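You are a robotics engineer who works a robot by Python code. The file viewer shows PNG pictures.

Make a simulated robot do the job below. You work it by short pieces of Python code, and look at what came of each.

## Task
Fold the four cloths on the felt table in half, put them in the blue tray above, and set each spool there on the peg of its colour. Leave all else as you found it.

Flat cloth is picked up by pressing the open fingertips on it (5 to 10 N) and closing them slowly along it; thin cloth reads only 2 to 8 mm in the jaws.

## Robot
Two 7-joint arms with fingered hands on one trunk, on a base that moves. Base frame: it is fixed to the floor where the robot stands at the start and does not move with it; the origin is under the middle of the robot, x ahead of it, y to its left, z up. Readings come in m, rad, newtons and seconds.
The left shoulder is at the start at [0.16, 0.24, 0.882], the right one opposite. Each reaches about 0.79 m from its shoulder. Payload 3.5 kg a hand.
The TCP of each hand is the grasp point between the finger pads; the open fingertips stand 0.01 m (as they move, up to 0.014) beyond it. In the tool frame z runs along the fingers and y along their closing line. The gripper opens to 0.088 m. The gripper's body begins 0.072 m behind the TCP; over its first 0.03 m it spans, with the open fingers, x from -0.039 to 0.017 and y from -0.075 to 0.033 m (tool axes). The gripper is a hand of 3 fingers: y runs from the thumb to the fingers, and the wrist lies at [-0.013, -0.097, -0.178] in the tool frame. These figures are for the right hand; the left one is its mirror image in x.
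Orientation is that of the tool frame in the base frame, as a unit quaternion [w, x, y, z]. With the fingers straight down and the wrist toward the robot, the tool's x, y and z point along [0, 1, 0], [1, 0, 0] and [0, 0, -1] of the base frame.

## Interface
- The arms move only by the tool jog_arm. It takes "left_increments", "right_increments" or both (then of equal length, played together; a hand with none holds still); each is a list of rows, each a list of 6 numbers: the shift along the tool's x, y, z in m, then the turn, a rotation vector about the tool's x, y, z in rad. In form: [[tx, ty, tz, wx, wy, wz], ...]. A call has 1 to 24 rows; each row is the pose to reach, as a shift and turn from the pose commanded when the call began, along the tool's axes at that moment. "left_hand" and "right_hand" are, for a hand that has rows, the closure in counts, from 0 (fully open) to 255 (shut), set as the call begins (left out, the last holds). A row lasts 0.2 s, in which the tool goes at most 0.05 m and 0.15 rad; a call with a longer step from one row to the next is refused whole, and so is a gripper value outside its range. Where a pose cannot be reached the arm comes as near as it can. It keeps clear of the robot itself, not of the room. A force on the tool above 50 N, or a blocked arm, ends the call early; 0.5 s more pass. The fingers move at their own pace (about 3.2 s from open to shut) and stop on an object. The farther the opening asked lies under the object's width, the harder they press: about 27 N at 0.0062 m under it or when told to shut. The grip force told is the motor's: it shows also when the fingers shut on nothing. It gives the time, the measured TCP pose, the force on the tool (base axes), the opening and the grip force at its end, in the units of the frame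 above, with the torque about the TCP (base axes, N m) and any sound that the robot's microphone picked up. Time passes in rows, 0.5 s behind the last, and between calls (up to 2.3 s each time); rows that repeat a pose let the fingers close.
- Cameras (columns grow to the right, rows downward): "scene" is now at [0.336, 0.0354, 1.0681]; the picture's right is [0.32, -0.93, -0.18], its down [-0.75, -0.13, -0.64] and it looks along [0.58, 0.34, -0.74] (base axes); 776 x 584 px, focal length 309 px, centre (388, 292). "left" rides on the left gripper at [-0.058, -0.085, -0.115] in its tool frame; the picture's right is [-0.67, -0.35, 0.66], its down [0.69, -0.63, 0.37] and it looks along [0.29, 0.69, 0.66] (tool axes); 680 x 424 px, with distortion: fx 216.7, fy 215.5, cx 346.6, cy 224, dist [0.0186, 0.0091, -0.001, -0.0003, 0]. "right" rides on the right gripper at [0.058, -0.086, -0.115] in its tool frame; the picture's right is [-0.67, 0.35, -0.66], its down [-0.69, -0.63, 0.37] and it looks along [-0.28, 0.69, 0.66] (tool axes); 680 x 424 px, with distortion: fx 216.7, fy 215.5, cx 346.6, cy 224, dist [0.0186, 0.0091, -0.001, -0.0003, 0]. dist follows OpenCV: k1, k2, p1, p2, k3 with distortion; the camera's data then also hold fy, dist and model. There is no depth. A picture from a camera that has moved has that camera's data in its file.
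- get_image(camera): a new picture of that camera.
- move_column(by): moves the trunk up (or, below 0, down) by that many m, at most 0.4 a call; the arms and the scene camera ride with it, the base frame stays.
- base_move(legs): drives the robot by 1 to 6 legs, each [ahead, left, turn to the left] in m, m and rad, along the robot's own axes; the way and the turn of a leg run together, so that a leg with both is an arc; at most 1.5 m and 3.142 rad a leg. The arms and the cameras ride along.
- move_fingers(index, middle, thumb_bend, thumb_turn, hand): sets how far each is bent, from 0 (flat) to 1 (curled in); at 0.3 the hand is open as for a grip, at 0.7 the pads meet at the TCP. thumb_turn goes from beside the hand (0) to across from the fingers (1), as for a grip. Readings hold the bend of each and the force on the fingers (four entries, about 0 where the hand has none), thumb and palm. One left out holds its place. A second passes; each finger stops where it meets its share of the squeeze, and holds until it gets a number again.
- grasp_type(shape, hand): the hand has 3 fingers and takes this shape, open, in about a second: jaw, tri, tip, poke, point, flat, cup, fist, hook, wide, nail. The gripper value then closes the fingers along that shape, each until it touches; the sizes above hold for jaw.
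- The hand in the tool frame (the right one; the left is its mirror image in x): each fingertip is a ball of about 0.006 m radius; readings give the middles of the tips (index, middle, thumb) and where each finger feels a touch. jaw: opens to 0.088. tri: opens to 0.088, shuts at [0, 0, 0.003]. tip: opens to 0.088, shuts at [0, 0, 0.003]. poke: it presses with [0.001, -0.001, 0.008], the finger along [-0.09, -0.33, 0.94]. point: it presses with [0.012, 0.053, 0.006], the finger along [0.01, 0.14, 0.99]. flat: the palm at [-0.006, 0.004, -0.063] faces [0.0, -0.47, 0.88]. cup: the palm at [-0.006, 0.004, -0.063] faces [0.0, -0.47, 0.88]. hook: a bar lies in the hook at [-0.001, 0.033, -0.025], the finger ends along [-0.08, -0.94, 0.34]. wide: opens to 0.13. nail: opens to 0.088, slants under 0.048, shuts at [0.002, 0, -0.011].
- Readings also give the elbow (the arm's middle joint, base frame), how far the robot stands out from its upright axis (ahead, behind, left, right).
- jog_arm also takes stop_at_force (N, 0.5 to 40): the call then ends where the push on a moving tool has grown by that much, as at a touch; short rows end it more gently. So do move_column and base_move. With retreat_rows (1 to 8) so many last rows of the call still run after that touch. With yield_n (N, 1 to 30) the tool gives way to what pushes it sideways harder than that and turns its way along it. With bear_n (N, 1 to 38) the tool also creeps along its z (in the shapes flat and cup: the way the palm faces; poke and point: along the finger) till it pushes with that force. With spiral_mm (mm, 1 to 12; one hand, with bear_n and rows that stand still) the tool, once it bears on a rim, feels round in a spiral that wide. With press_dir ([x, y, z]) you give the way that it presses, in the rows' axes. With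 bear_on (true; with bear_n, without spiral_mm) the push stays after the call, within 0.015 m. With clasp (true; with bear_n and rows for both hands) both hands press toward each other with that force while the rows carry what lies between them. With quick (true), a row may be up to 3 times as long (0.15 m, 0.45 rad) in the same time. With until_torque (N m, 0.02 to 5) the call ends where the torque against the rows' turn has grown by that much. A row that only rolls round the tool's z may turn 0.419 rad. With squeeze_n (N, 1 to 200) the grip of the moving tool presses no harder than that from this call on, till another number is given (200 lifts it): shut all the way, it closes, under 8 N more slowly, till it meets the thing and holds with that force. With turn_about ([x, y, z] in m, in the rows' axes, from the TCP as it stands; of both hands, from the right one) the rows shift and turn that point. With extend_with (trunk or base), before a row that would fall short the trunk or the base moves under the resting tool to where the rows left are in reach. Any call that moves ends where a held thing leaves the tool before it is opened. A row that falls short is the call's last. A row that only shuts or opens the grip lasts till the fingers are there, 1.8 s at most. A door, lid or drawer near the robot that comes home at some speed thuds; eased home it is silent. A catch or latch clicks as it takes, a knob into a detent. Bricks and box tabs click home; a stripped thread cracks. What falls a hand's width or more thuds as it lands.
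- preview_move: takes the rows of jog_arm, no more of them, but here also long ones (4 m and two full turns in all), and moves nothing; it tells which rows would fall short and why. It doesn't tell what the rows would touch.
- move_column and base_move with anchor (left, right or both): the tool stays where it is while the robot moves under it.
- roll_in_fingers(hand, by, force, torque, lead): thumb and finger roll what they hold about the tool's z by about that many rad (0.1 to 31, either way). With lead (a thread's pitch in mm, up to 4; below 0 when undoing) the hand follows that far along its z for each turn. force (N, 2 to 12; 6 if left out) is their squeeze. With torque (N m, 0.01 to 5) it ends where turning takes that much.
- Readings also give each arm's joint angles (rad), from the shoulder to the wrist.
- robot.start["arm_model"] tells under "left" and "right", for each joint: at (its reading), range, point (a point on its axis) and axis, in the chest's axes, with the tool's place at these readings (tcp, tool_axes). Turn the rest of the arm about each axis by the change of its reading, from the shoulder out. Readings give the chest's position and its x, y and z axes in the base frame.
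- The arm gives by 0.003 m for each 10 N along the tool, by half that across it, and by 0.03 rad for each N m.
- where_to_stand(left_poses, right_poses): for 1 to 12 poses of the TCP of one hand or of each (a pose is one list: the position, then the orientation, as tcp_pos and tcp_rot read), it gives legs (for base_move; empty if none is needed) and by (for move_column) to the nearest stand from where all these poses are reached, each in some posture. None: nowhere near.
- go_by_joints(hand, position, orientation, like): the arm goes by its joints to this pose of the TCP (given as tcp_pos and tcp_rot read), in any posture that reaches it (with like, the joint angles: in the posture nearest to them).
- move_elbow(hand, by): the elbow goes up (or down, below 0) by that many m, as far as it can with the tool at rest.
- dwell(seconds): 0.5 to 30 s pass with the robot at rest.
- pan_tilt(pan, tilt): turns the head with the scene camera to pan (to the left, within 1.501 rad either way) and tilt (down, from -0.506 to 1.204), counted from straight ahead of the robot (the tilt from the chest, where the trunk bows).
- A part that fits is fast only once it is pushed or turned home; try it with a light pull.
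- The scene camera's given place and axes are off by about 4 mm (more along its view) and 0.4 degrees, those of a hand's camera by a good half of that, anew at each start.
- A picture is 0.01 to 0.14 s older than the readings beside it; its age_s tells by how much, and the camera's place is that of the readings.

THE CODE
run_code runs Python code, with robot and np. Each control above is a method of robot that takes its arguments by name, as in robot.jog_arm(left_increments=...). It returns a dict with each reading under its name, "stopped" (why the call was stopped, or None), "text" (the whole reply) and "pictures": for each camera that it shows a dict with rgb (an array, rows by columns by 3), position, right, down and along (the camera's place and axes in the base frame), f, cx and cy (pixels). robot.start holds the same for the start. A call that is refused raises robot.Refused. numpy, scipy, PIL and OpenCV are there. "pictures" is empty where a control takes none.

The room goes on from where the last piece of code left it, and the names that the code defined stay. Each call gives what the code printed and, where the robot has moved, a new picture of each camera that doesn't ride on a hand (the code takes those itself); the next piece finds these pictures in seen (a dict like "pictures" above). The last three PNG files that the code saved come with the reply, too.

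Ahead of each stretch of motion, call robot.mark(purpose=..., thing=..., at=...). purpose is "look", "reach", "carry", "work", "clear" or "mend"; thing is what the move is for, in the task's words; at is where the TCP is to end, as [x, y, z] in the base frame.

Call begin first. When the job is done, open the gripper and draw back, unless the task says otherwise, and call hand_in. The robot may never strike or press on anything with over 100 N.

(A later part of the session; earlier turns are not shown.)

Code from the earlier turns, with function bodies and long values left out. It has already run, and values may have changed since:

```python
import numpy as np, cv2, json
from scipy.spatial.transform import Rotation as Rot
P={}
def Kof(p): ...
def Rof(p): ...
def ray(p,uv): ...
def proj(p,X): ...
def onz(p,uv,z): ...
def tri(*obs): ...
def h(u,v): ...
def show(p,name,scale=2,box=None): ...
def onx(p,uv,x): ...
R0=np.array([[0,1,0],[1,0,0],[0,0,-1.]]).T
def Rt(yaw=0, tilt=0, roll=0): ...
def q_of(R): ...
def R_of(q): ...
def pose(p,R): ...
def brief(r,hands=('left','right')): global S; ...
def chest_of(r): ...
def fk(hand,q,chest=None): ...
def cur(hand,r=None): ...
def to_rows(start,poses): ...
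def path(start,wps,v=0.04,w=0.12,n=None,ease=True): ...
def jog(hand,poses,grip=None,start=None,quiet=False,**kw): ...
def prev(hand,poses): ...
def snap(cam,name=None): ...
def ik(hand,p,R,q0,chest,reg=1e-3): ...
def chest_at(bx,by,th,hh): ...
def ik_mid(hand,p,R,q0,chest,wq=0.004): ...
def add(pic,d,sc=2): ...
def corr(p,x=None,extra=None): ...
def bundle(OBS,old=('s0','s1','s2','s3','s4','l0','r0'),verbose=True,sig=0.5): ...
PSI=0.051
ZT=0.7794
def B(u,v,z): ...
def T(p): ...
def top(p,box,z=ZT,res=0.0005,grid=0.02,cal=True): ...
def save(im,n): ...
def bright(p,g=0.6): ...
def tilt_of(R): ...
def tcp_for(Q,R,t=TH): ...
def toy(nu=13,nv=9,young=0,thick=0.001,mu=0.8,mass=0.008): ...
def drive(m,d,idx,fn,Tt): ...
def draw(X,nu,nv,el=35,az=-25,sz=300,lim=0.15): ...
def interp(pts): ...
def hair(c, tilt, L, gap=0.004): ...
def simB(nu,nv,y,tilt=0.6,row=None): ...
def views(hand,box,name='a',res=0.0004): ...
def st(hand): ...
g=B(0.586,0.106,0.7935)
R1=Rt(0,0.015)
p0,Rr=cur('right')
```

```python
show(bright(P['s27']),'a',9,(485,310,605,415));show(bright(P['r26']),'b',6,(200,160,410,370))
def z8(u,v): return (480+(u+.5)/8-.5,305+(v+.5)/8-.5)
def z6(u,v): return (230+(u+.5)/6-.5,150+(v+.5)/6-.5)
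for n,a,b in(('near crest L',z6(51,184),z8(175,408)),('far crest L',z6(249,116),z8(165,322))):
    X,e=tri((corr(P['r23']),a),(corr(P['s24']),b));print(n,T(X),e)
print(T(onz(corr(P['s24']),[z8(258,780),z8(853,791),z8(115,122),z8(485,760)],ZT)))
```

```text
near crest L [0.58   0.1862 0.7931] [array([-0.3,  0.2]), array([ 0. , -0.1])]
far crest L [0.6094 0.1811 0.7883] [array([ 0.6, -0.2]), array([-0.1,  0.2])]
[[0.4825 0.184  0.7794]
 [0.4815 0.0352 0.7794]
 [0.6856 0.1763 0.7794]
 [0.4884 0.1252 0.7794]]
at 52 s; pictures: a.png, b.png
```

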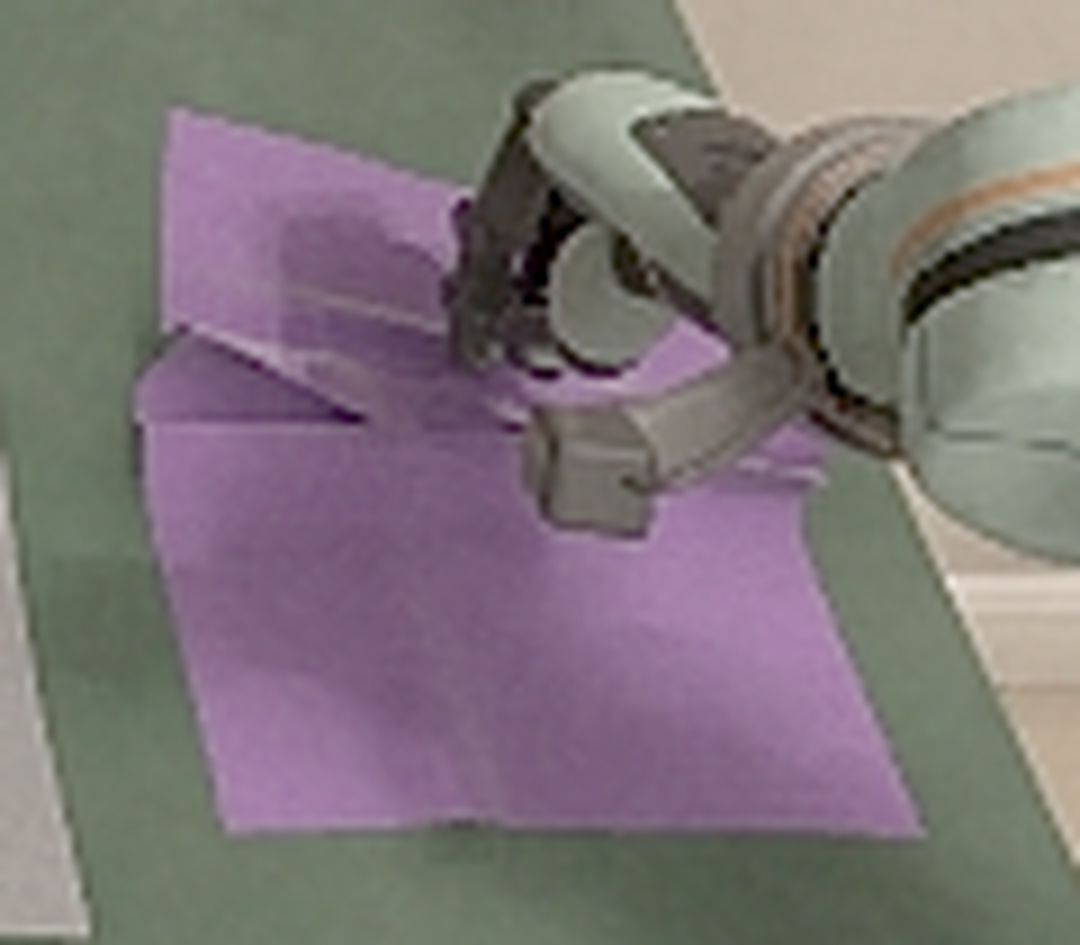

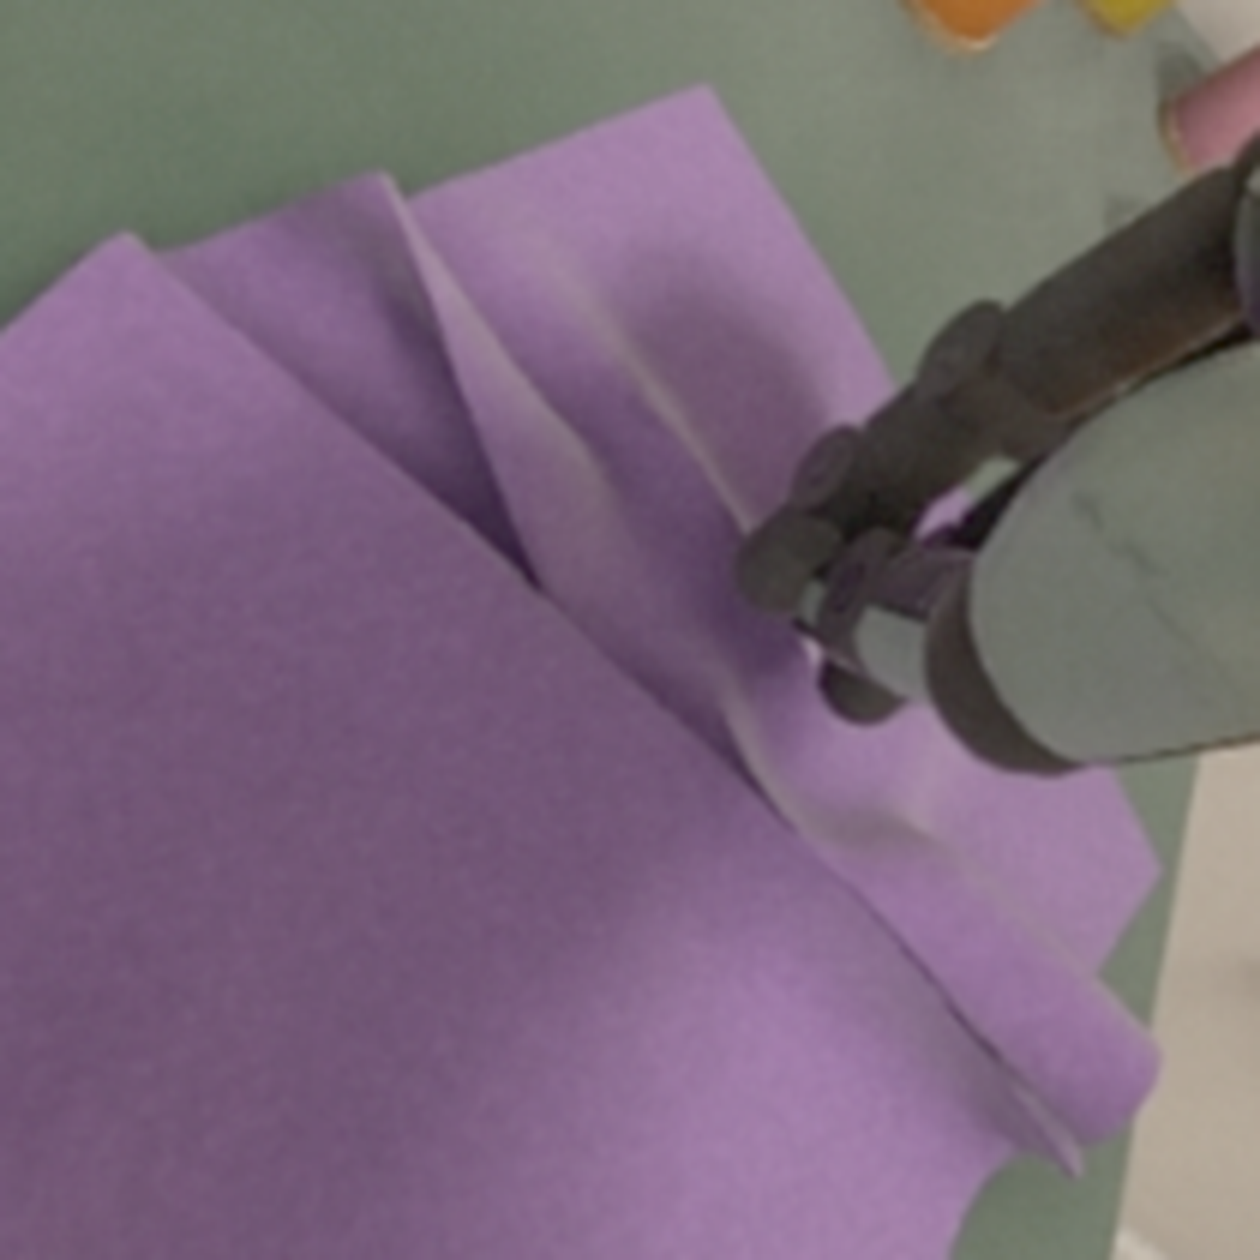

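```python
def chestT(u,v,dh=0.0,th=0.0):
    Z=Rot.from_euler('z',PSI+th).as_matrix(); bow=max(0,0.103-0.55*dh)
    return B(u,v,0)+Z@np.array([-0.028+0.304*np.sin(bow),0,1.1845+dh]),Z@Rot.from_euler('y',bow).as_matrix()
SG={'right':1,'left':-1}
def R2(hand,tilt=0,rho=0.33,psi=0.08):
    return Rot.from_euler('z',PSI).as_matrix()@Rot.from_euler('y',-tilt).as_matrix()@Rot.from_euler('z',SG[hand]*psi).as_matrix()@Rot.from_euler('x',SG[hand]*rho).as_matrix()@R0
HS=0.058
QN=np.array([0.6,0.6,-0.8,1.7,0.7,-1.3,1.3])
def check(ch,vc,verbose=True,tray=True):
    worst=9
    for hd in('right','left'):
        q=QN.copy()
        L=[([0.585,vc,0.79],0),([0.575,vc,0.93],0.1),([0.50,vc,0.80],0.4)]
        if tray: L+=[([0.55,(vc+0.403)/2,1.1],0.2),([0.57,0.403,1.33],0.4),([0.81,0.403,1.32],0.5),([0.70,0.403,1.195],0.3)]
        for pp,tl in L:
            p=B(pp[0],pp[1]-SG[hd]*HS,pp[2])
            q,e,m=ik_mid(hd,p,R2(hd,tl),q,ch);worst=min(worst,m if e<0.002 else -e)
            if verbose: print(' ',hd,np.round(pp,2),np.round(q,2),round(e,4),round(m,2),'elbow',np.round(T(fk(hd,q,ch)[2][3]),2))
    return round(worst,3)
print(T([0.0897,0.433,0]))
for u in(0.112,0.15,0.18):
    print(u,[[check(chestT(u,v),vc,False) for vc in(0.106,0.303,0.499,0.695)] for v in(0.30,0.40,0.50)])
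check(chestT(0.15,0.30),0.106)
```

```text
[0.1117 0.4279 0.    ]
0.112 [[np.float64(0.129), np.float64(0.121), np.float64(0.145), np.float64(-0.069)], [np.float64(0.138), np.float64(0.126), np.float64(0.123), np.float64(0.143)], [np.float64(-0.072), np.float64(0.139), np.float64(0.124), np.float64(0.126)]]
0.15 [[np.float64(-0.017), np.float64(0.0), np.float64(0.017), np.float64(-0.041)], [np.float64(0.008), np.float64(-0.052), np.float64(-0.051), np.float64(-0.093)], [np.float64(-0.044), np.float64(0.01), np.float64(0.0), np.float64(-0.023)]]
0.18 [[np.float64(-0.022), np.float64(-0.046), np.float64(-0.046), np.float64(-0.038)], [np.float64(-0.079), np.float64(-0.07), np.float64(-0.069), np.float64(-0.074)], [np.float64(-0.036), np.float64(-0.048), np.float64(-0.048), np.float64(-0.028)]]
  right [0.58 0.11 0.79] [ 0.29  1.06 -0.64  1.91  0.93 -0.8   1.06] 0.0 0.6 elbow [ 0.27 -0.19  1.03]
  right [0.57 0.11 0.93] [ 0.28  1.31 -0.41  2.26  1.09 -0.98  1.27] 0.0001 0.26 elbow [ 0.26 -0.23  1.1 ]
  right [0.5  0.11 0.8 ] [-0.33  0.82 -0.3   2.16  0.27 -0.43  0.89] 0.0001 0.35 elbow [ 0.1  -0.15  0.98]
  right [0.55 0.25 1.1 ] [ 1.04  1.   -0.56  2.51  1.52 -1.94  2.08] 0.0008 0.0 elbow [ 0.42 -0.14  1.13]
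  right [0.57 0.4  1.33] [ 2.03  0.76 -0.9   1.94  1.79 -1.97  2.23] 0.0001 0.57 elbow [0.47 0.   1.35]
  right [0.81 0.4  1.32] [ 1.91  0.52 -0.97  1.09  1.28 -1.27  1.36] 0.0001 0.92 elbow [0.5  0.06 1.3 ]
  right [0.7 0.4 1.2] [ 1.74  0.69 -1.07  1.72  1.37 -1.53  1.89] 0.0001 0.79 elbow [ 0.5  -0.    1.26]
  left [0.58 0.11 0.79] [ 0.74  0.06 -1.02  1.46  0.46 -1.38  1.73] 0.0 0.46 elbow [0.38 0.51 0.94]
  left [0.57 0.11 0.93] [ 0.88  0.08 -0.94  1.8   0.71 -1.87  1.91] 0.0001 0.48 elbow [0.42 0.5  0.97]
  left [0.5  0.11 0.8 ] [ 0.56  0.1  -1.34  1.72 -0.11 -1.54  2.05] 0.0001 0.5 elbow [0.33 0.53 0.91]
  left [0.55 0.25 1.1 ] [ 0.7  -0.4  -0.23  2.37  1.   -2.86  1.56] 0.0042 0.0 elbow [0.35 0.39 0.96]
  left [0.57 0.4  1.33] [ 2.34 -0.4   1.45  2.14  0.21 -2.86  0.35] 0.0174 0.0 elbow [0.39 0.31 1.31]
  left [0.81 0.4  1.32] [ 1.74 -0.08  0.96  1.36  0.36 -1.94  0.29] 0.0 0.32 elbow [0.49 0.43 1.21]
  left [0.7 0.4 1.2] [ 1.37 -0.29  0.76  1.94  0.84 -2.62  0.76] 0.0002 0.12 elbow [0.46 0.4  1.09]
at 52 s; pictures: none, as the robot has not moved
```

```python
R1=Rt(0,-0.04)
g=B(0.632,0.080,0.7935);e=B(0.690,0.102,0.7935)
robot.mark(purpose="mend",thing="purple cloth",at=list(map(float,e)))
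r=jog('right',path(cur('right'),[(B(0.622,0.085,0.813),R1),(g,R1)],n=6));st('right')
ps=[(g,R1)]*3+path((g,R1),[(e,R1)],n=12)
r=jog('right',ps,bear_n=4);st('right')
views('right',(0.44,0.78,-0.02,0.24));
```

```text
t 53.7 stopped None base [0.0897, 0.433, 0.049] chest [0.0923, 0.4347, 1.1845]
  right pos [0.6269, 0.1123, 0.7931] rot [-0.014, 0.689, 0.724, -0.016] F [0.5, 1.4, -0.8] w 0.0 gf 3.1 elbow [0.296, -0.038, 1.061]
    q [0.59, 1.094, -0.799, 1.618, 0.984, -0.969, 1.025] ff [0.1, 0.0, 0.0, 0.0, 0.0, 0.1] tips [[0.0084, 0.0057, 0.0044], [-0.0098, -0.001, 0.0027], [-0.0004, 0.0013, -0.0022]]
  > right joints allow a turn about the tool's z of: [2.269, -1.745]
  bend [0.68, 0.72, 0.76, 1.0] T [0.6318 0.0802 0.7931] Fm None tq [-0.12, -0.13, 0.06] tilt/roll/yaw [-0.043 -0.002 -0.002]
t 57.1 stopped None base [0.0897, 0.433, 0.049] chest [0.0905, 0.4351, 1.1845]
  right pos [0.6825, 0.1365, 0.7868] rot [-0.013, 0.689, 0.724, -0.016] F [-3.4, 0.5, 4.0] w 0.0 gf 26.4 elbow [0.34, 0.005, 1.046]
    q [0.744, 0.923, -0.836, 1.353, 1.028, -0.967, 0.904] ff [0.0, 0.0, 0.0, 0.1, 0.1, 0.1] tips [[0.0048, -0.0015, -0.0001], [-0.0092, -0.0061, -0.0017], [-0.0019, 0.0109, -0.0016]]
  > right joints allow a turn about the tool's z of: [1.745, -1.222]
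  bend [0.73, 0.74, 0.7, 1.0] T [0.6886 0.1015 0.7868] Fm None tq [-0.13, -0.17, -0.05] tilt/roll/yaw [-0.041 -0.003 -0.002]
saved r28
saved s29
at 57 s; pictures: scene, a.png, b.png
```

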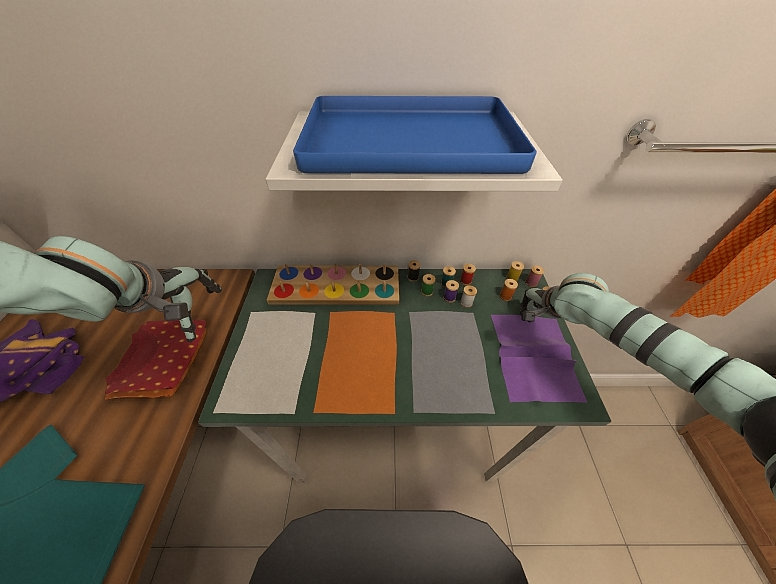

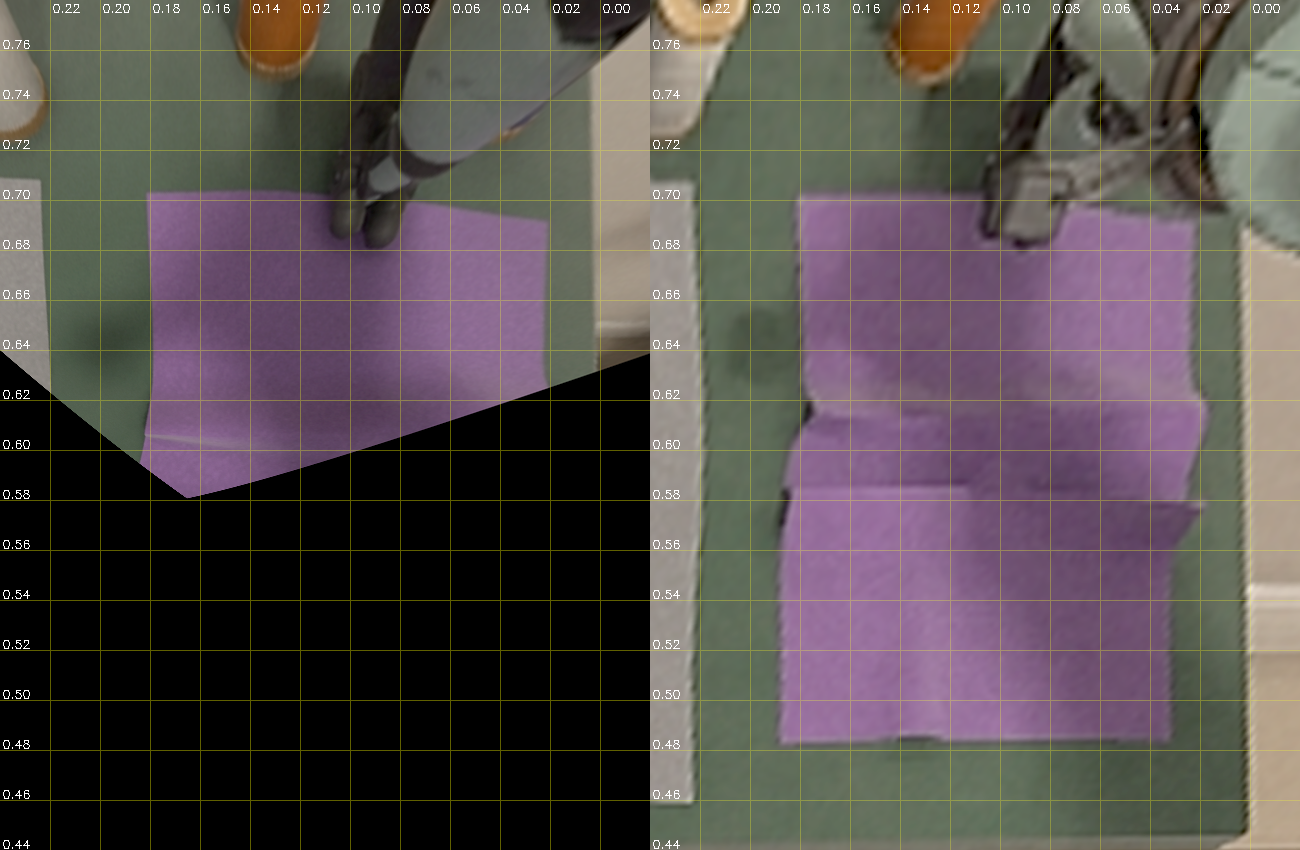

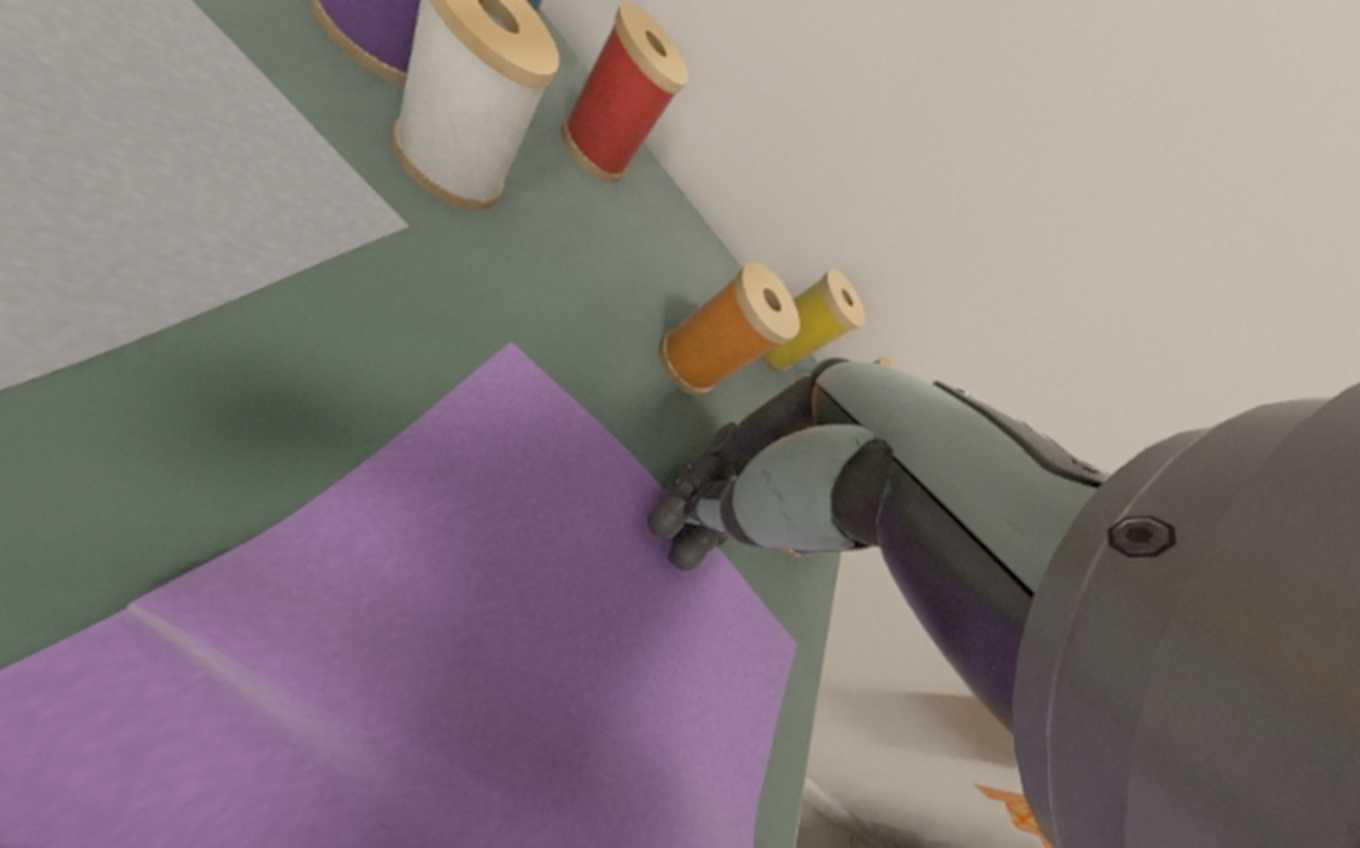

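```python
R1=Rt(0,0.35)
TH45=np.array([0,-0.029,0.002])
g=tcp_for(B(0.520,0.100,0.7935),R1,TH45);e=g+B(-0.036,0.0,0)
robot.mark(purpose="mend",thing="purple cloth",at=list(map(float,e)))
p0,Rr=cur('right')
r=jog('right',path((p0,Rr),[(p0+B(-0.003,0,0.02),Rr),(B(0.60,0.10,0.835),Rt(0,0.2)),(g+B(0.004,0,0.015),R1),(g,R1)],n=13),grip=125);st('right')
ps=[(g,R1)]*3+path((g,R1),[(e,R1)],n=8)
r=jog('right',ps,bear_n=4);st('right')
views('right',(0.42,0.76,-0.02,0.24));
```

```text
t 60.0 stopped None base [0.0897, 0.433, 0.049] chest [0.0912, 0.4346, 1.1853]
  right pos [0.5419, 0.1278, 0.8026] rot [0.118, 0.677, 0.715, 0.129] F [1.6, 2.5, 0.1] w 0.0435 gf 0.0 elbow [0.17, -0.059, 1.024]
    q [0.028, 1.07, -0.518, 2.028, 0.098, -0.806, 1.443] ff [0.0, 0.1, 0.1, 0.0, 0.1, 0.0] tips [[0.0045, 0.0277, 0.0022], [-0.0105, 0.0286, 0.0024], [-0.0005, -0.0292, 0.0014]]
  > right joints allow a turn about the tool's z of: [1.92, -4.887]
  bend [0.5, 0.5, 0.52, 1.0] T [0.5477 0.1    0.8026] Fm None tq [-0.08, 0.04, -0.09] tilt/roll/yaw [0.351 0.006 0.002]
t 62.7 stopped None base [0.0897, 0.433, 0.049] chest [0.0911, 0.4356, 1.1854]
  right pos [0.5118, 0.1275, 0.7979] rot [0.122, 0.68, 0.712, 0.126] F [10.0, 1.8, 10.9] w 0.0462 gf 0.0 elbow [0.142, -0.059, 1.022]
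    q [-0.087, 1.056, -0.476, 2.093, 0.019, -0.819, 1.464] ff [0.1, 0.0, 0.0, 0.0, 3.3, 0.0] tips [[0.0045, 0.0277, 0.0022], [-0.0105, 0.0286, 0.0024], [0.0002, -0.0246, 0.0019]]
  > right_touch: [-, -, [0.0029, -0.0258, 0.0102]]
  > right joints allow a turn about the tool's z of: [1.745, -4.887]
  bend [0.5, 0.5, 0.47, 1.0] T [0.5176 0.1012 0.7979] Fm None tq [0.16, 0.09, -0.01] tilt/roll/yaw [ 0.353 -0.002 -0.005]
saved r30
saved s31
at 63 s; pictures: scene, a.png, b.png
```

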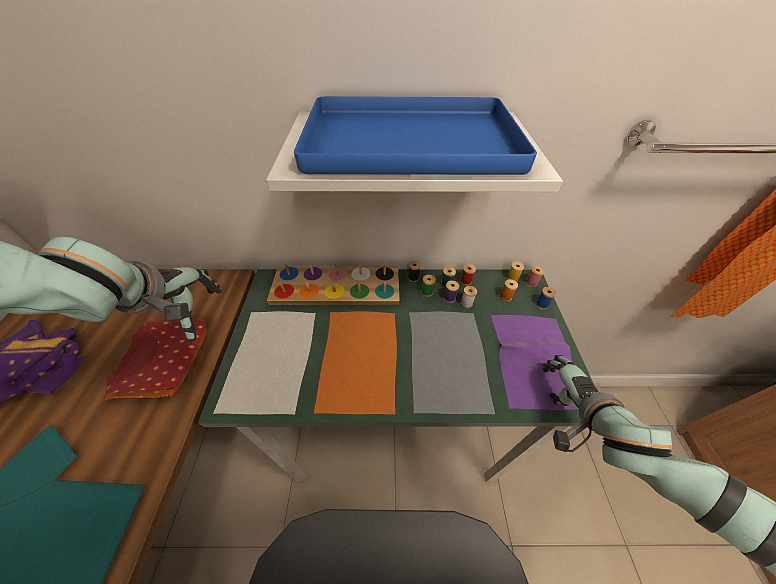

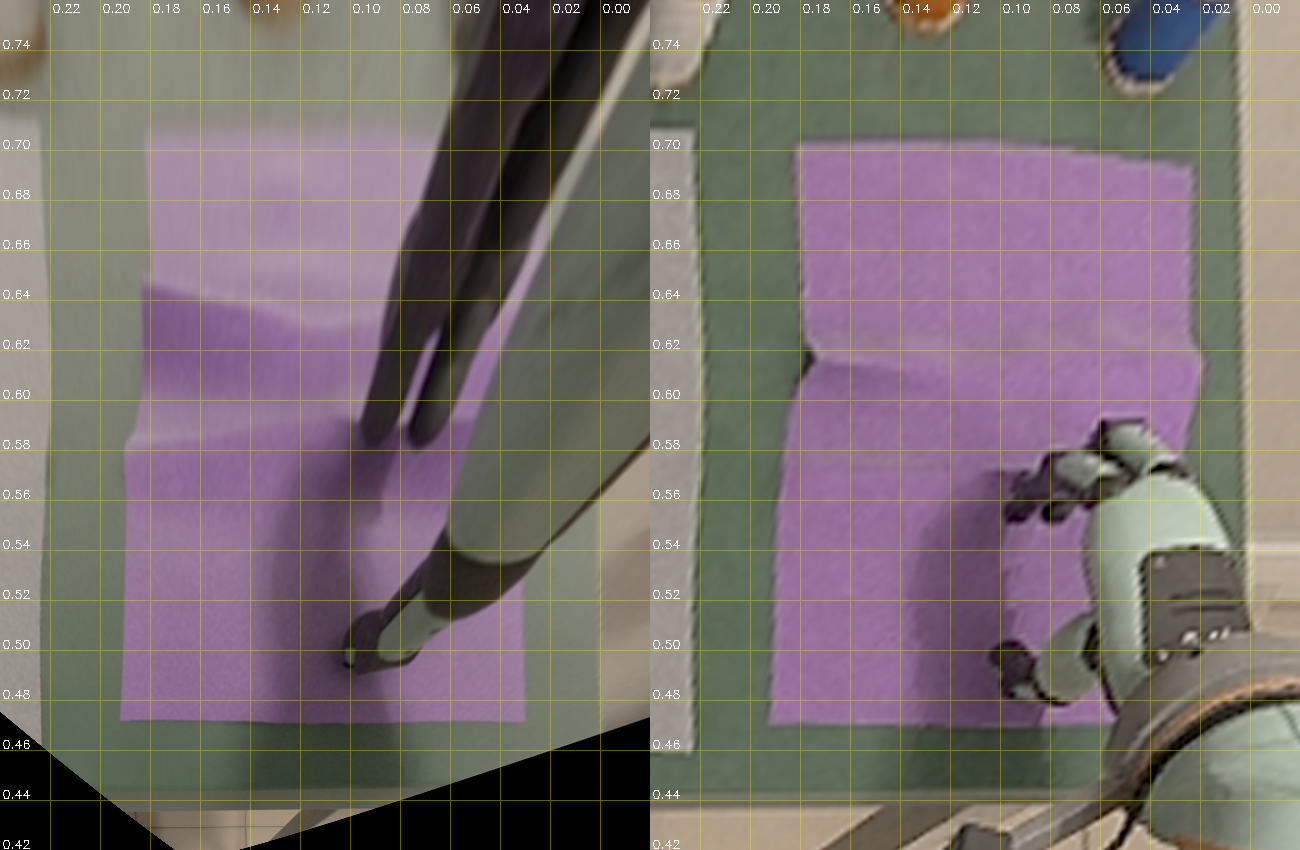

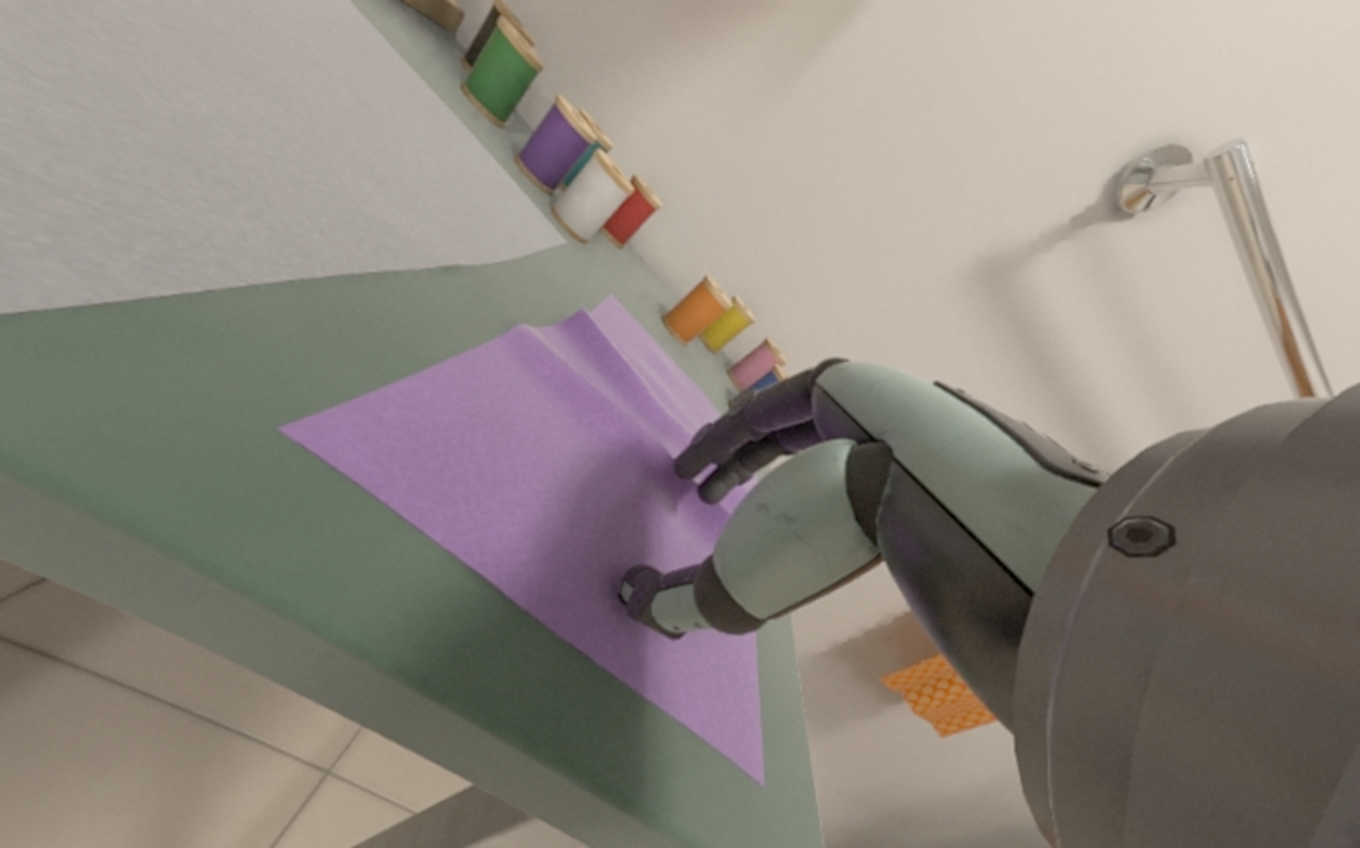

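```python
p0,Rr=cur('right')
g=p0+[0,0,0.001];e=g+B(-0.022,-0.001,0)
robot.mark(purpose="mend",thing="purple cloth",at=list(map(float,e)))
r=jog('right',path((g,Rr),[(e,Rr)],n=7),bear_n=4);st('right')
views('right',(0.42,0.76,-0.02,0.24));
```

```text
t 64.6 stopped None base [0.0897, 0.433, 0.049] chest [0.091, 0.4354, 1.1853]
  right pos [0.4884, 0.1252, 0.7974] rot [0.12, 0.68, 0.712, 0.125] F [6.7, 2.5, 6.2] w 0.051 gf 0.0 elbow [0.121, -0.062, 1.026]
    q [-0.175, 1.059, -0.445, 2.143, -0.028, -0.813, 1.48] ff [0.0, 0.1, 0.0, 0.0, 0.5, 0.0] tips [[0.0045, 0.0277, 0.0022], [-0.0105, 0.0286, 0.0024], [0.0007, -0.0297, -0.0006]]
  > right_touch: [-, -, [0.0052, -0.0307, 0.0076]]
  > right joints allow a turn about the tool's z of: [1.745, -4.712]
  bend [0.5, 0.5, 0.36, 1.0] T [0.4941 0.1001 0.7974] Fm None tq [0.1, 0.08, -0.07] tilt/roll/yaw [ 0.348 -0.001 -0.005]
saved r32
saved s33
at 65 s; pictures: scene, a.png, b.png
```

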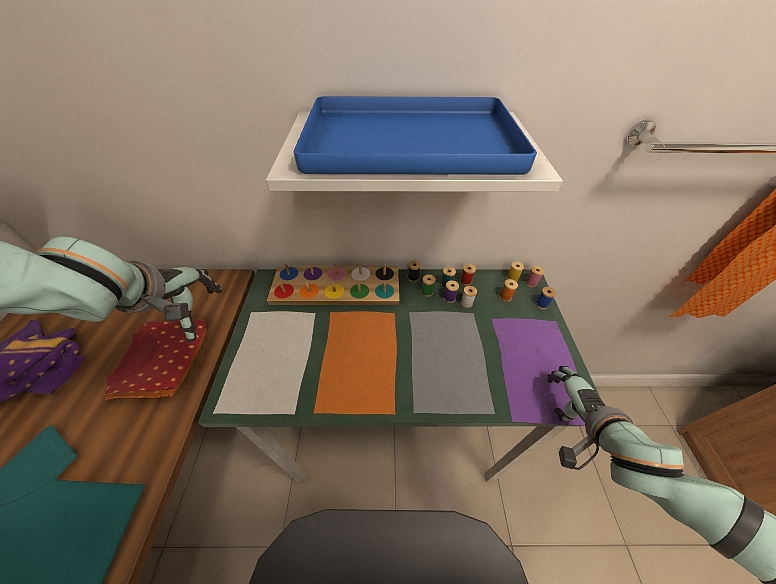

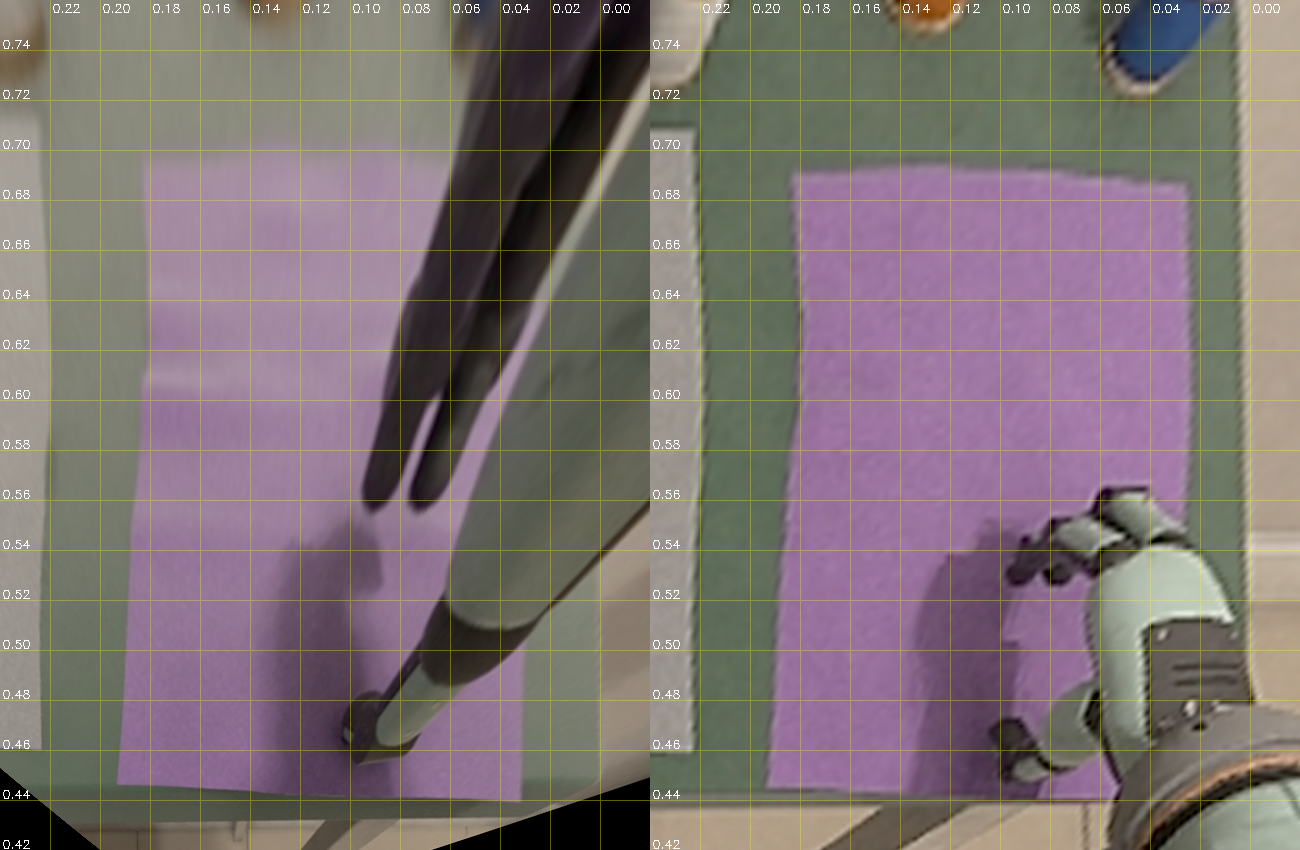

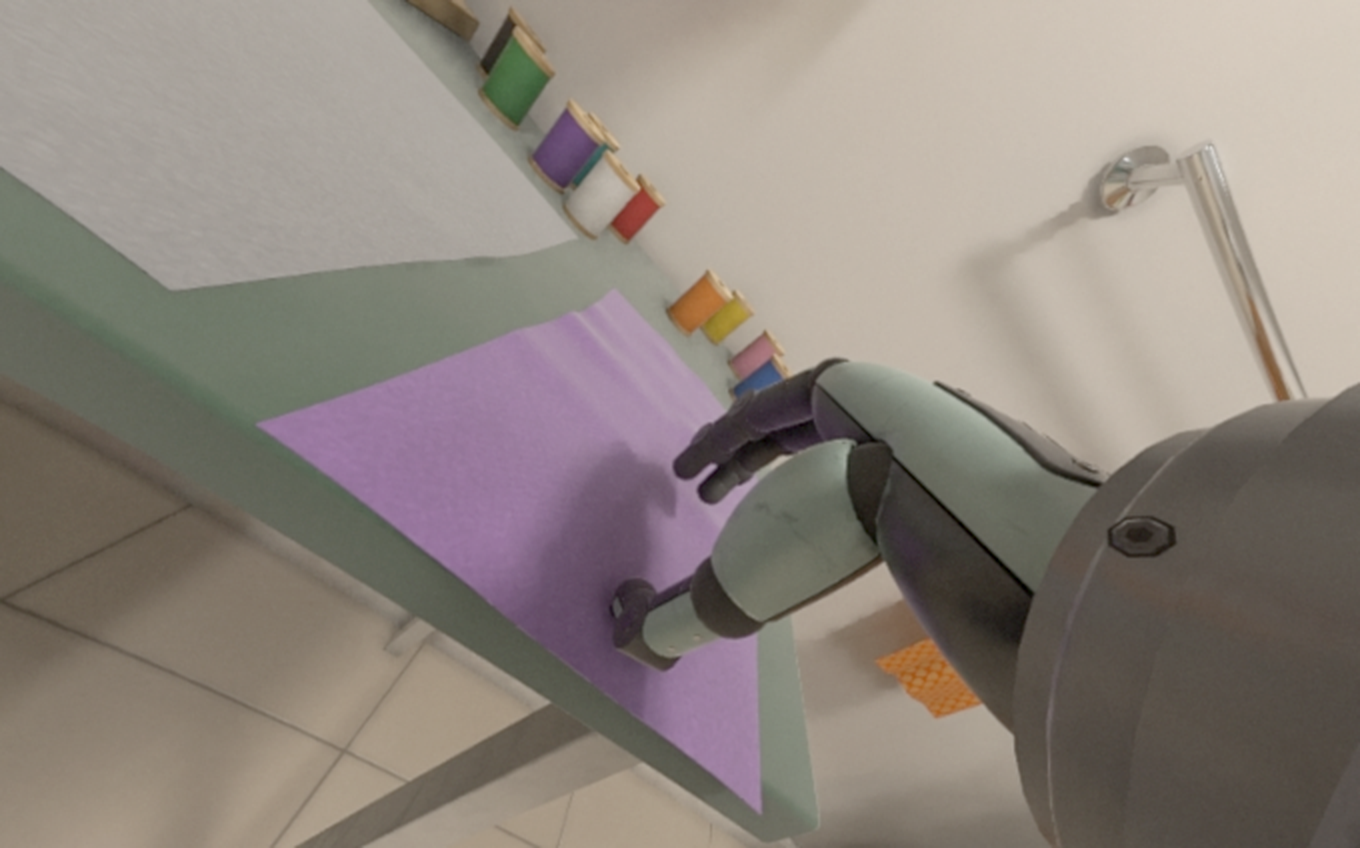

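```python
ch=chest_of(S)
tg=B(0.56,0.19,0.85);Rl=R2('left',0.035)
ql,e,m=ik_mid('left',tg,Rl,np.array([0.8,0.2,-1,1.4,0.5,-1.4,1.7]),ch);print(ql,e,m)
q0=np.array(S['left_joint angles'])
for u in np.linspace(0,1,11):
    t,R,pts,_=fk('left',q0+(ql-q0)*u,ch);print(round(u,1),np.round(T(t),2),'wrist',np.round(T(pts[5]),2),'elbow',np.round(T(pts[3]),2))
def prev2(L,Rr,sl=None,sr=None):
    t=robot.preview_move(left_increments=to_rows(sl or cur('left'),L),right_increments=to_rows(sr or cur('right'),Rr))['text']
    print('\n'.join(l for l in t.split('\n') if 'fingertips at' not in l)); return 'every row is in reach' in t
for rho,psi in((0.15,0.05),(0.25,0.05),(0.33,0.08),(0.42,0.1)):
    print(rho,psi)
    prev2([(B(0.56,0.30,0.87),R2('left',0.03,rho,psi)),(B(0.566,0.166,0.80),R2('left',0.03,rho,psi))],[(B(0.56,0.05,0.83),R2('right',0.03,rho,psi)),(B(0.566,0.05,0.80),R2('right',0.03,rho,psi))])
```

```text
[ 1.1402 -0.1589 -1.1674  1.1174  0.639  -1.363   1.9456] 8.539620092053288e-05 0.24250192441568955
0.0 [0.55 0.74 0.98] wrist [0.45 0.76 1.16] elbow [0.28 0.88 1.35]
0.1 [0.58 0.85 1.02] wrist [0.45 0.84 1.18] elbow [0.22 0.93 1.32]
0.2 [0.58 0.93 1.01] wrist [0.44 0.9  1.16] elbow [0.18 0.96 1.27]
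0.3 [0.57 0.98 0.97] wrist [0.44 0.94 1.11] elbow [0.16 0.97 1.19]
0.4 [0.58 0.96 0.89] wrist [0.45 0.93 1.04] elbow [0.17 0.96 1.11]
0.5 [0.61 0.89 0.82] wrist [0.48 0.88 0.98] elbow [0.21 0.93 1.04]
0.6 [0.64 0.77 0.76] wrist [0.53 0.79 0.93] elbow [0.26 0.88 0.99]
0.7 [0.66 0.62 0.75] wrist [0.56 0.66 0.92] elbow [0.32 0.81 0.97]
0.8 [0.66 0.46 0.76] wrist [0.57 0.52 0.94] elbow [0.37 0.72 0.97]
0.9 [0.62 0.31 0.8 ] wrist [0.54 0.38 0.97] elbow [0.39 0.63 0.99]
1.0 [0.56 0.19 0.85] wrist [0.46 0.27 1.01] elbow [0.39 0.55 1.03]
0.15 0.05
left hand would fall short: row 1, 2 (row 1: joint 1, 2 at its end (1 is at the shoulder); short by 0.343 m and 0.105 rad; no clear posture reaches the last pose from here; it does with the base 0.0 m ahead and -0.1 to the left; it does with the tool turned by [-0.524, 0.0, -0.017] rad about the base axes; with extend_with the robot looks for a place from which the rows are in reach)
0.25 0.05
left hand would fall short: row 1, 2 (row 1: joint 1, 2 at its end (1 is at the shoulder); short by 0.339 m and 0.192 rad; the last pose is in reach with the trunk moved by -0.05 m; with extend_with the robot looks for a place from which the rows are in reach)
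0.33 0.08
left hand would fall short: row 1, 2 (row 1: joint 1, 2 at its end (1 is at the shoulder); short by 0.336 m and 0.262 rad; the last pose is in reach with the trunk moved by -0.05 m; with extend_with the robot looks for a place from which the rows are in reach)
0.42 0.1
left hand would fall short: row 1, 2 (row 1: joint 1, 2 at its end (1 is at the shoulder); short by 0.332 m and 0.314 rad; another posture of the arm reaches the last pose; with extend_with the robot looks for a place from which the rows are in reach)
at 65 s; pictures: scene
```

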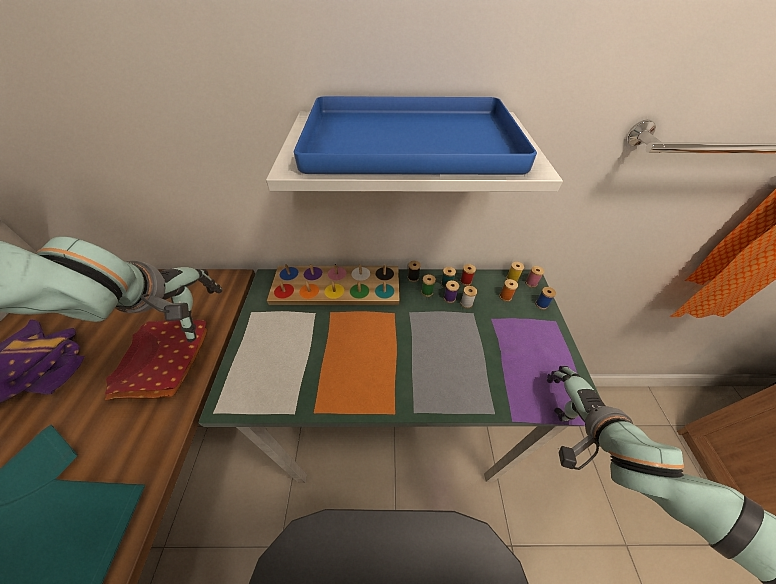

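```python
robot.mark(purpose="reach",thing="purple cloth",at=list(map(float,B(0.566,0.166,0.80))))
r=brief(robot.move_elbow(hand='left',by=-0.28),('left',))
for rho,psi in((0.15,0.05),(0.22,0.05),(0.28,0.05),(0.33,0.08),(0.42,0.1)):
    print(rho,psi)
    prev2([(B(0.56,0.40,0.87),R2('left',0.03,rho,psi)),(B(0.566,0.266,0.80),R2('left',0.03,rho,psi))],[(B(0.56,0.15,0.83),R2('right',0.03,rho,psi)),(B(0.566,0.15,0.80),R2('right',0.03,rho,psi))])
```

```text
t 66.1 stopped None base [0.0897, 0.433, 0.049] chest [0.0913, 0.4359, 1.1835]
  left pos [0.5152, 0.7717, 0.9791] rot [-0.001, 0.688, 0.725, -0.001] F [0.6, -0.4, 0.0] w 0.0878 gf 0.1 elbow [0.218, 0.929, 1.302]
    q [-1.086, 2.222, 0.918, 2.133, 1.21, -0.819, 1.534] ff [0.0, 0.1, 0.0, 0.0, 0.0, 0.0] tips [[-0.0044, 0.049, 0.0021], [0.0099, 0.0496, 0.0028], [0.0001, -0.0498, 0.0005]]
  > left hand out of reach, approached as far as the arm can: row 1
  > right_touch: [-, -, [0.0035, -0.0324, 0.0073]]
0.15 0.05
left hand would fall short: row 1, 2 (row 1: joint 1, 2 at its end (1 is at the shoulder); short by 0.25 m and 0.105 rad; another posture of the arm reaches the last pose; with extend_with the robot looks for a place from which the rows are in reach)
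0.22 0.05
left hand would fall short: row 1, 2 (row 1: joint 1, 2 at its end (1 is at the shoulder); short by 0.247 m and 0.157 rad; another posture of the arm reaches the last pose; with extend_with the robot looks for a place from which the rows are in reach)
0.28 0.05
left hand would fall short: row 1, 2 (row 1: joint 1, 2 at its end (1 is at the shoulder); short by 0.245 m and 0.192 rad; another posture of the arm reaches the last pose; with extend_with the robot looks for a place from which the rows are in reach)
0.33 0.08
left hand would fall short: row 1, 2 (row 1: joint 1, 2 at its end (1 is at the shoulder); short by 0.242 m and 0.227 rad; another posture of the arm reaches the last pose; with extend_with the robot looks for a place from which the rows are in reach)
0.42 0.1
left hand would fall short: row 1, 2 (row 1: joint 1, 2 at its end (1 is at the shoulder); short by 0.238 m and 0.279 rad; another posture of the arm reaches the last pose; with extend_with the robot looks for a place from which the rows are in reach)
at 66 s; pictures: scene
```

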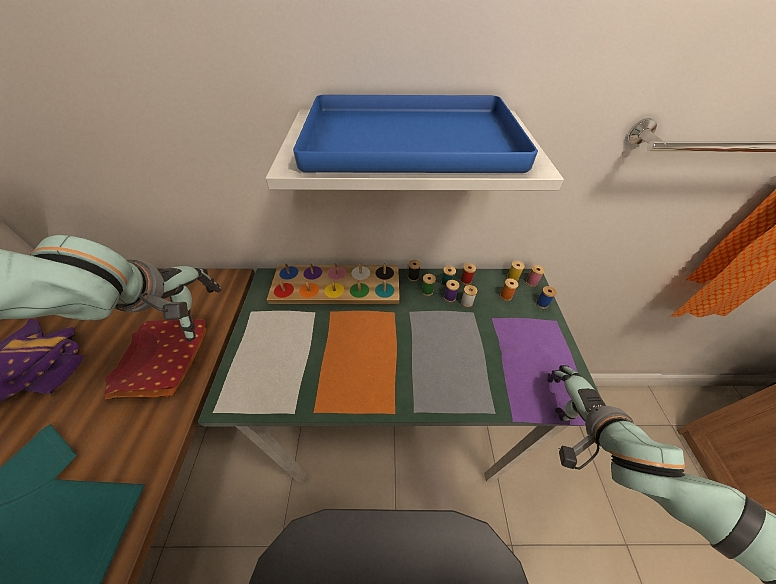

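```python
ch=chest_of(S);q0=np.array(S['left_joint angles'])
for tg in([0.53,0.55,0.98],[0.52,0.45,0.98],[0.50,0.50,1.0]):
    ql,e,m=ik_mid('left',B(*tg),Rl,np.array([0.8,0.6,-0.8,2,0.7,-1.6,1.7]),ch);print(tg,ql,e,m)
    for u in np.linspace(0,1,9):
        t,R,pts,_=fk('left',q0+(ql-q0)*u,ch);print('  ',round(u,2),np.round(T(t),2),'wrist',np.round(T(pts[5]),2),'elbow',np.round(T(pts[3]),2))
```

```text
[0.53, 0.55, 0.98] [ 0.7239  0.9511 -0.6215  2.3577  1.2367 -1.6615  1.7732] 0.00010653243464623146 0.1555829956394712
   0.0 [0.55 0.74 0.98] wrist [0.45 0.76 1.16] elbow [0.26 0.92 1.3 ]
   0.12 [0.54 0.81 1.01] wrist [0.44 0.8  1.18] elbow [0.22 0.94 1.3 ]
   0.25 [0.53 0.85 1.01] wrist [0.42 0.82 1.18] elbow [0.18 0.95 1.27]
   0.38 [0.52 0.86 1.  ] wrist [0.41 0.84 1.17] elbow [0.16 0.97 1.23]
   0.5 [0.52 0.84 0.98] wrist [0.41 0.83 1.15] elbow [0.16 0.97 1.18]
   0.62 [0.53 0.79 0.96] wrist [0.41 0.8  1.13] elbow [0.18 0.97 1.13]
   0.75 [0.54 0.72 0.96] wrist [0.43 0.76 1.12] elbow [0.22 0.95 1.09]
   0.88 [0.54 0.64 0.96] wrist [0.44 0.7  1.13] elbow [0.27 0.92 1.06]
   1.0 [0.53 0.55 0.98] wrist [0.43 0.63 1.14] elbow [0.33 0.88 1.05]
[0.52, 0.45, 0.98] [ 0.9162  0.6339 -0.8319  2.2806  1.1855 -1.945   2.0629] 0.0001139236739333454 0.23268294644099896
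   0.0 [0.55 0.74 0.98] wrist [0.45 0.76 1.16] elbow [0.26 0.92 1.3 ]
   0.12 [0.54 0.83 1.01] wrist [0.43 0.81 1.18] elbow [0.21 0.94 1.29]
   0.25 [0.52 0.88 1.01] wrist [0.41 0.84 1.17] elbow [0.17 0.96 1.26]
   0.38 [0.51 0.88 0.98] wrist [0.4  0.85 1.15] elbow [0.15 0.97 1.2 ]
   0.5 [0.52 0.85 0.95] wrist [0.41 0.83 1.12] elbow [0.16 0.97 1.13]
   0.62 [0.54 0.77 0.93] wrist [0.43 0.78 1.1 ] elbow [0.2  0.95 1.08]
   0.75 [0.55 0.67 0.93] wrist [0.45 0.71 1.1 ] elbow [0.26 0.91 1.03]
   0.88 [0.55 0.55 0.95] wrist [0.45 0.62 1.11] elbow [0.33 0.86 1.02]
   1.0 [0.52 0.45 0.98] wrist [0.42 0.53 1.14] elbow [0.39 0.79 1.03]
[0.5, 0.5, 1.0] [ 0.9043  0.8501 -0.7709  2.4386  1.2972 -1.888   2.0814] 0.00017251741662847856 0.07471079508060274
   0.0 [0.55 0.74 0.98] wrist [0.45 0.76 1.16] elbow [0.26 0.92 1.3 ]
   0.12 [0.54 0.81 1.01] wrist [0.43 0.8  1.18] elbow [0.21 0.94 1.3 ]
   0.25 [0.52 0.85 1.01] wrist [0.41 0.82 1.18] elbow [0.18 0.96 1.27]
   0.38 [0.51 0.85 1.  ] wrist [0.4  0.83 1.16] elbow [0.16 0.97 1.22]
   0.5 [0.51 0.82 0.98] wrist [0.4  0.81 1.15] elbow [0.16 0.97 1.17]
   0.62 [0.52 0.76 0.96] wrist [0.41 0.77 1.13] elbow [0.2  0.96 1.12]
   0.75 [0.53 0.68 0.96] wrist [0.42 0.72 1.13] elbow [0.25 0.94 1.08]
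   0.88 [0.52 0.59 0.98] wrist [0.42 0.65 1.14] elbow [0.31 0.9  1.06]
   1.0 [0.5 0.5 1. ] wrist [0.4  0.58 1.16] elbow [0.38 0.85 1.06]
at 66 s; pictures: none, as the robot has not moved
```

```python
tg=B(0.53,0.45,0.96)
ql,e,m=ik_mid('left',tg,Rl,np.array([0.9,0.6,-0.8,2.2,1.1,-1.9,2.0]),ch)
robot.mark(purpose="reach",thing="purple cloth",at=list(map(float,tg)))
r=brief(robot.go_by_joints(hand='left',position=list(map(float,tg)),orientation=[float(a) for a in q_of(Rl)],like=[float(a) for a in ql]),('left',))
for rho,psi in((0.15,0.05),(0.22,0.05),(0.28,0.05),(0.33,0.08),(0.42,0.1)):
    print(rho,psi)
    prev2([(B(0.56,0.36,0.87),R2('left',0.03,rho,psi)),(B(0.566,0.266,0.80),R2('left',0.03,rho,psi))],[(B(0.56,0.15,0.83),R2('right',0.03,rho,psi)),(B(0.566,0.15,0.80),R2('right',0.03,rho,psi))])
```

```text
t 70.2 stopped None base [0.0897, 0.433, 0.049] chest [0.0915, 0.4349, 1.1841]
  left pos [0.5063, 0.4769, 0.9603] rot [0.125, 0.71, 0.685, -0.106] F [-0.3, -0.4, 0.6] w 0.0878 gf 0.2 elbow [0.342, 0.807, 1.012]
    q [0.846, 0.604, -0.819, 2.246, 1.101, -1.901, 1.979] ff [0.1, 0.0, 0.0, 0.0, 0.0, 0.0] tips [[-0.0044, 0.049, 0.0021], [0.0099, 0.0496, 0.0028], [0.0001, -0.0498, 0.0005]]
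  > right_touch: [-, -, [0.0037, -0.0318, 0.0063]]
0.15 0.05
every row is in reach
0.22 0.05
every row is in reach
0.28 0.05
every row is in reach
0.33 0.08
every row is in reach
0.42 0.1
every row is in reach
at 71 s; pictures: scene
```

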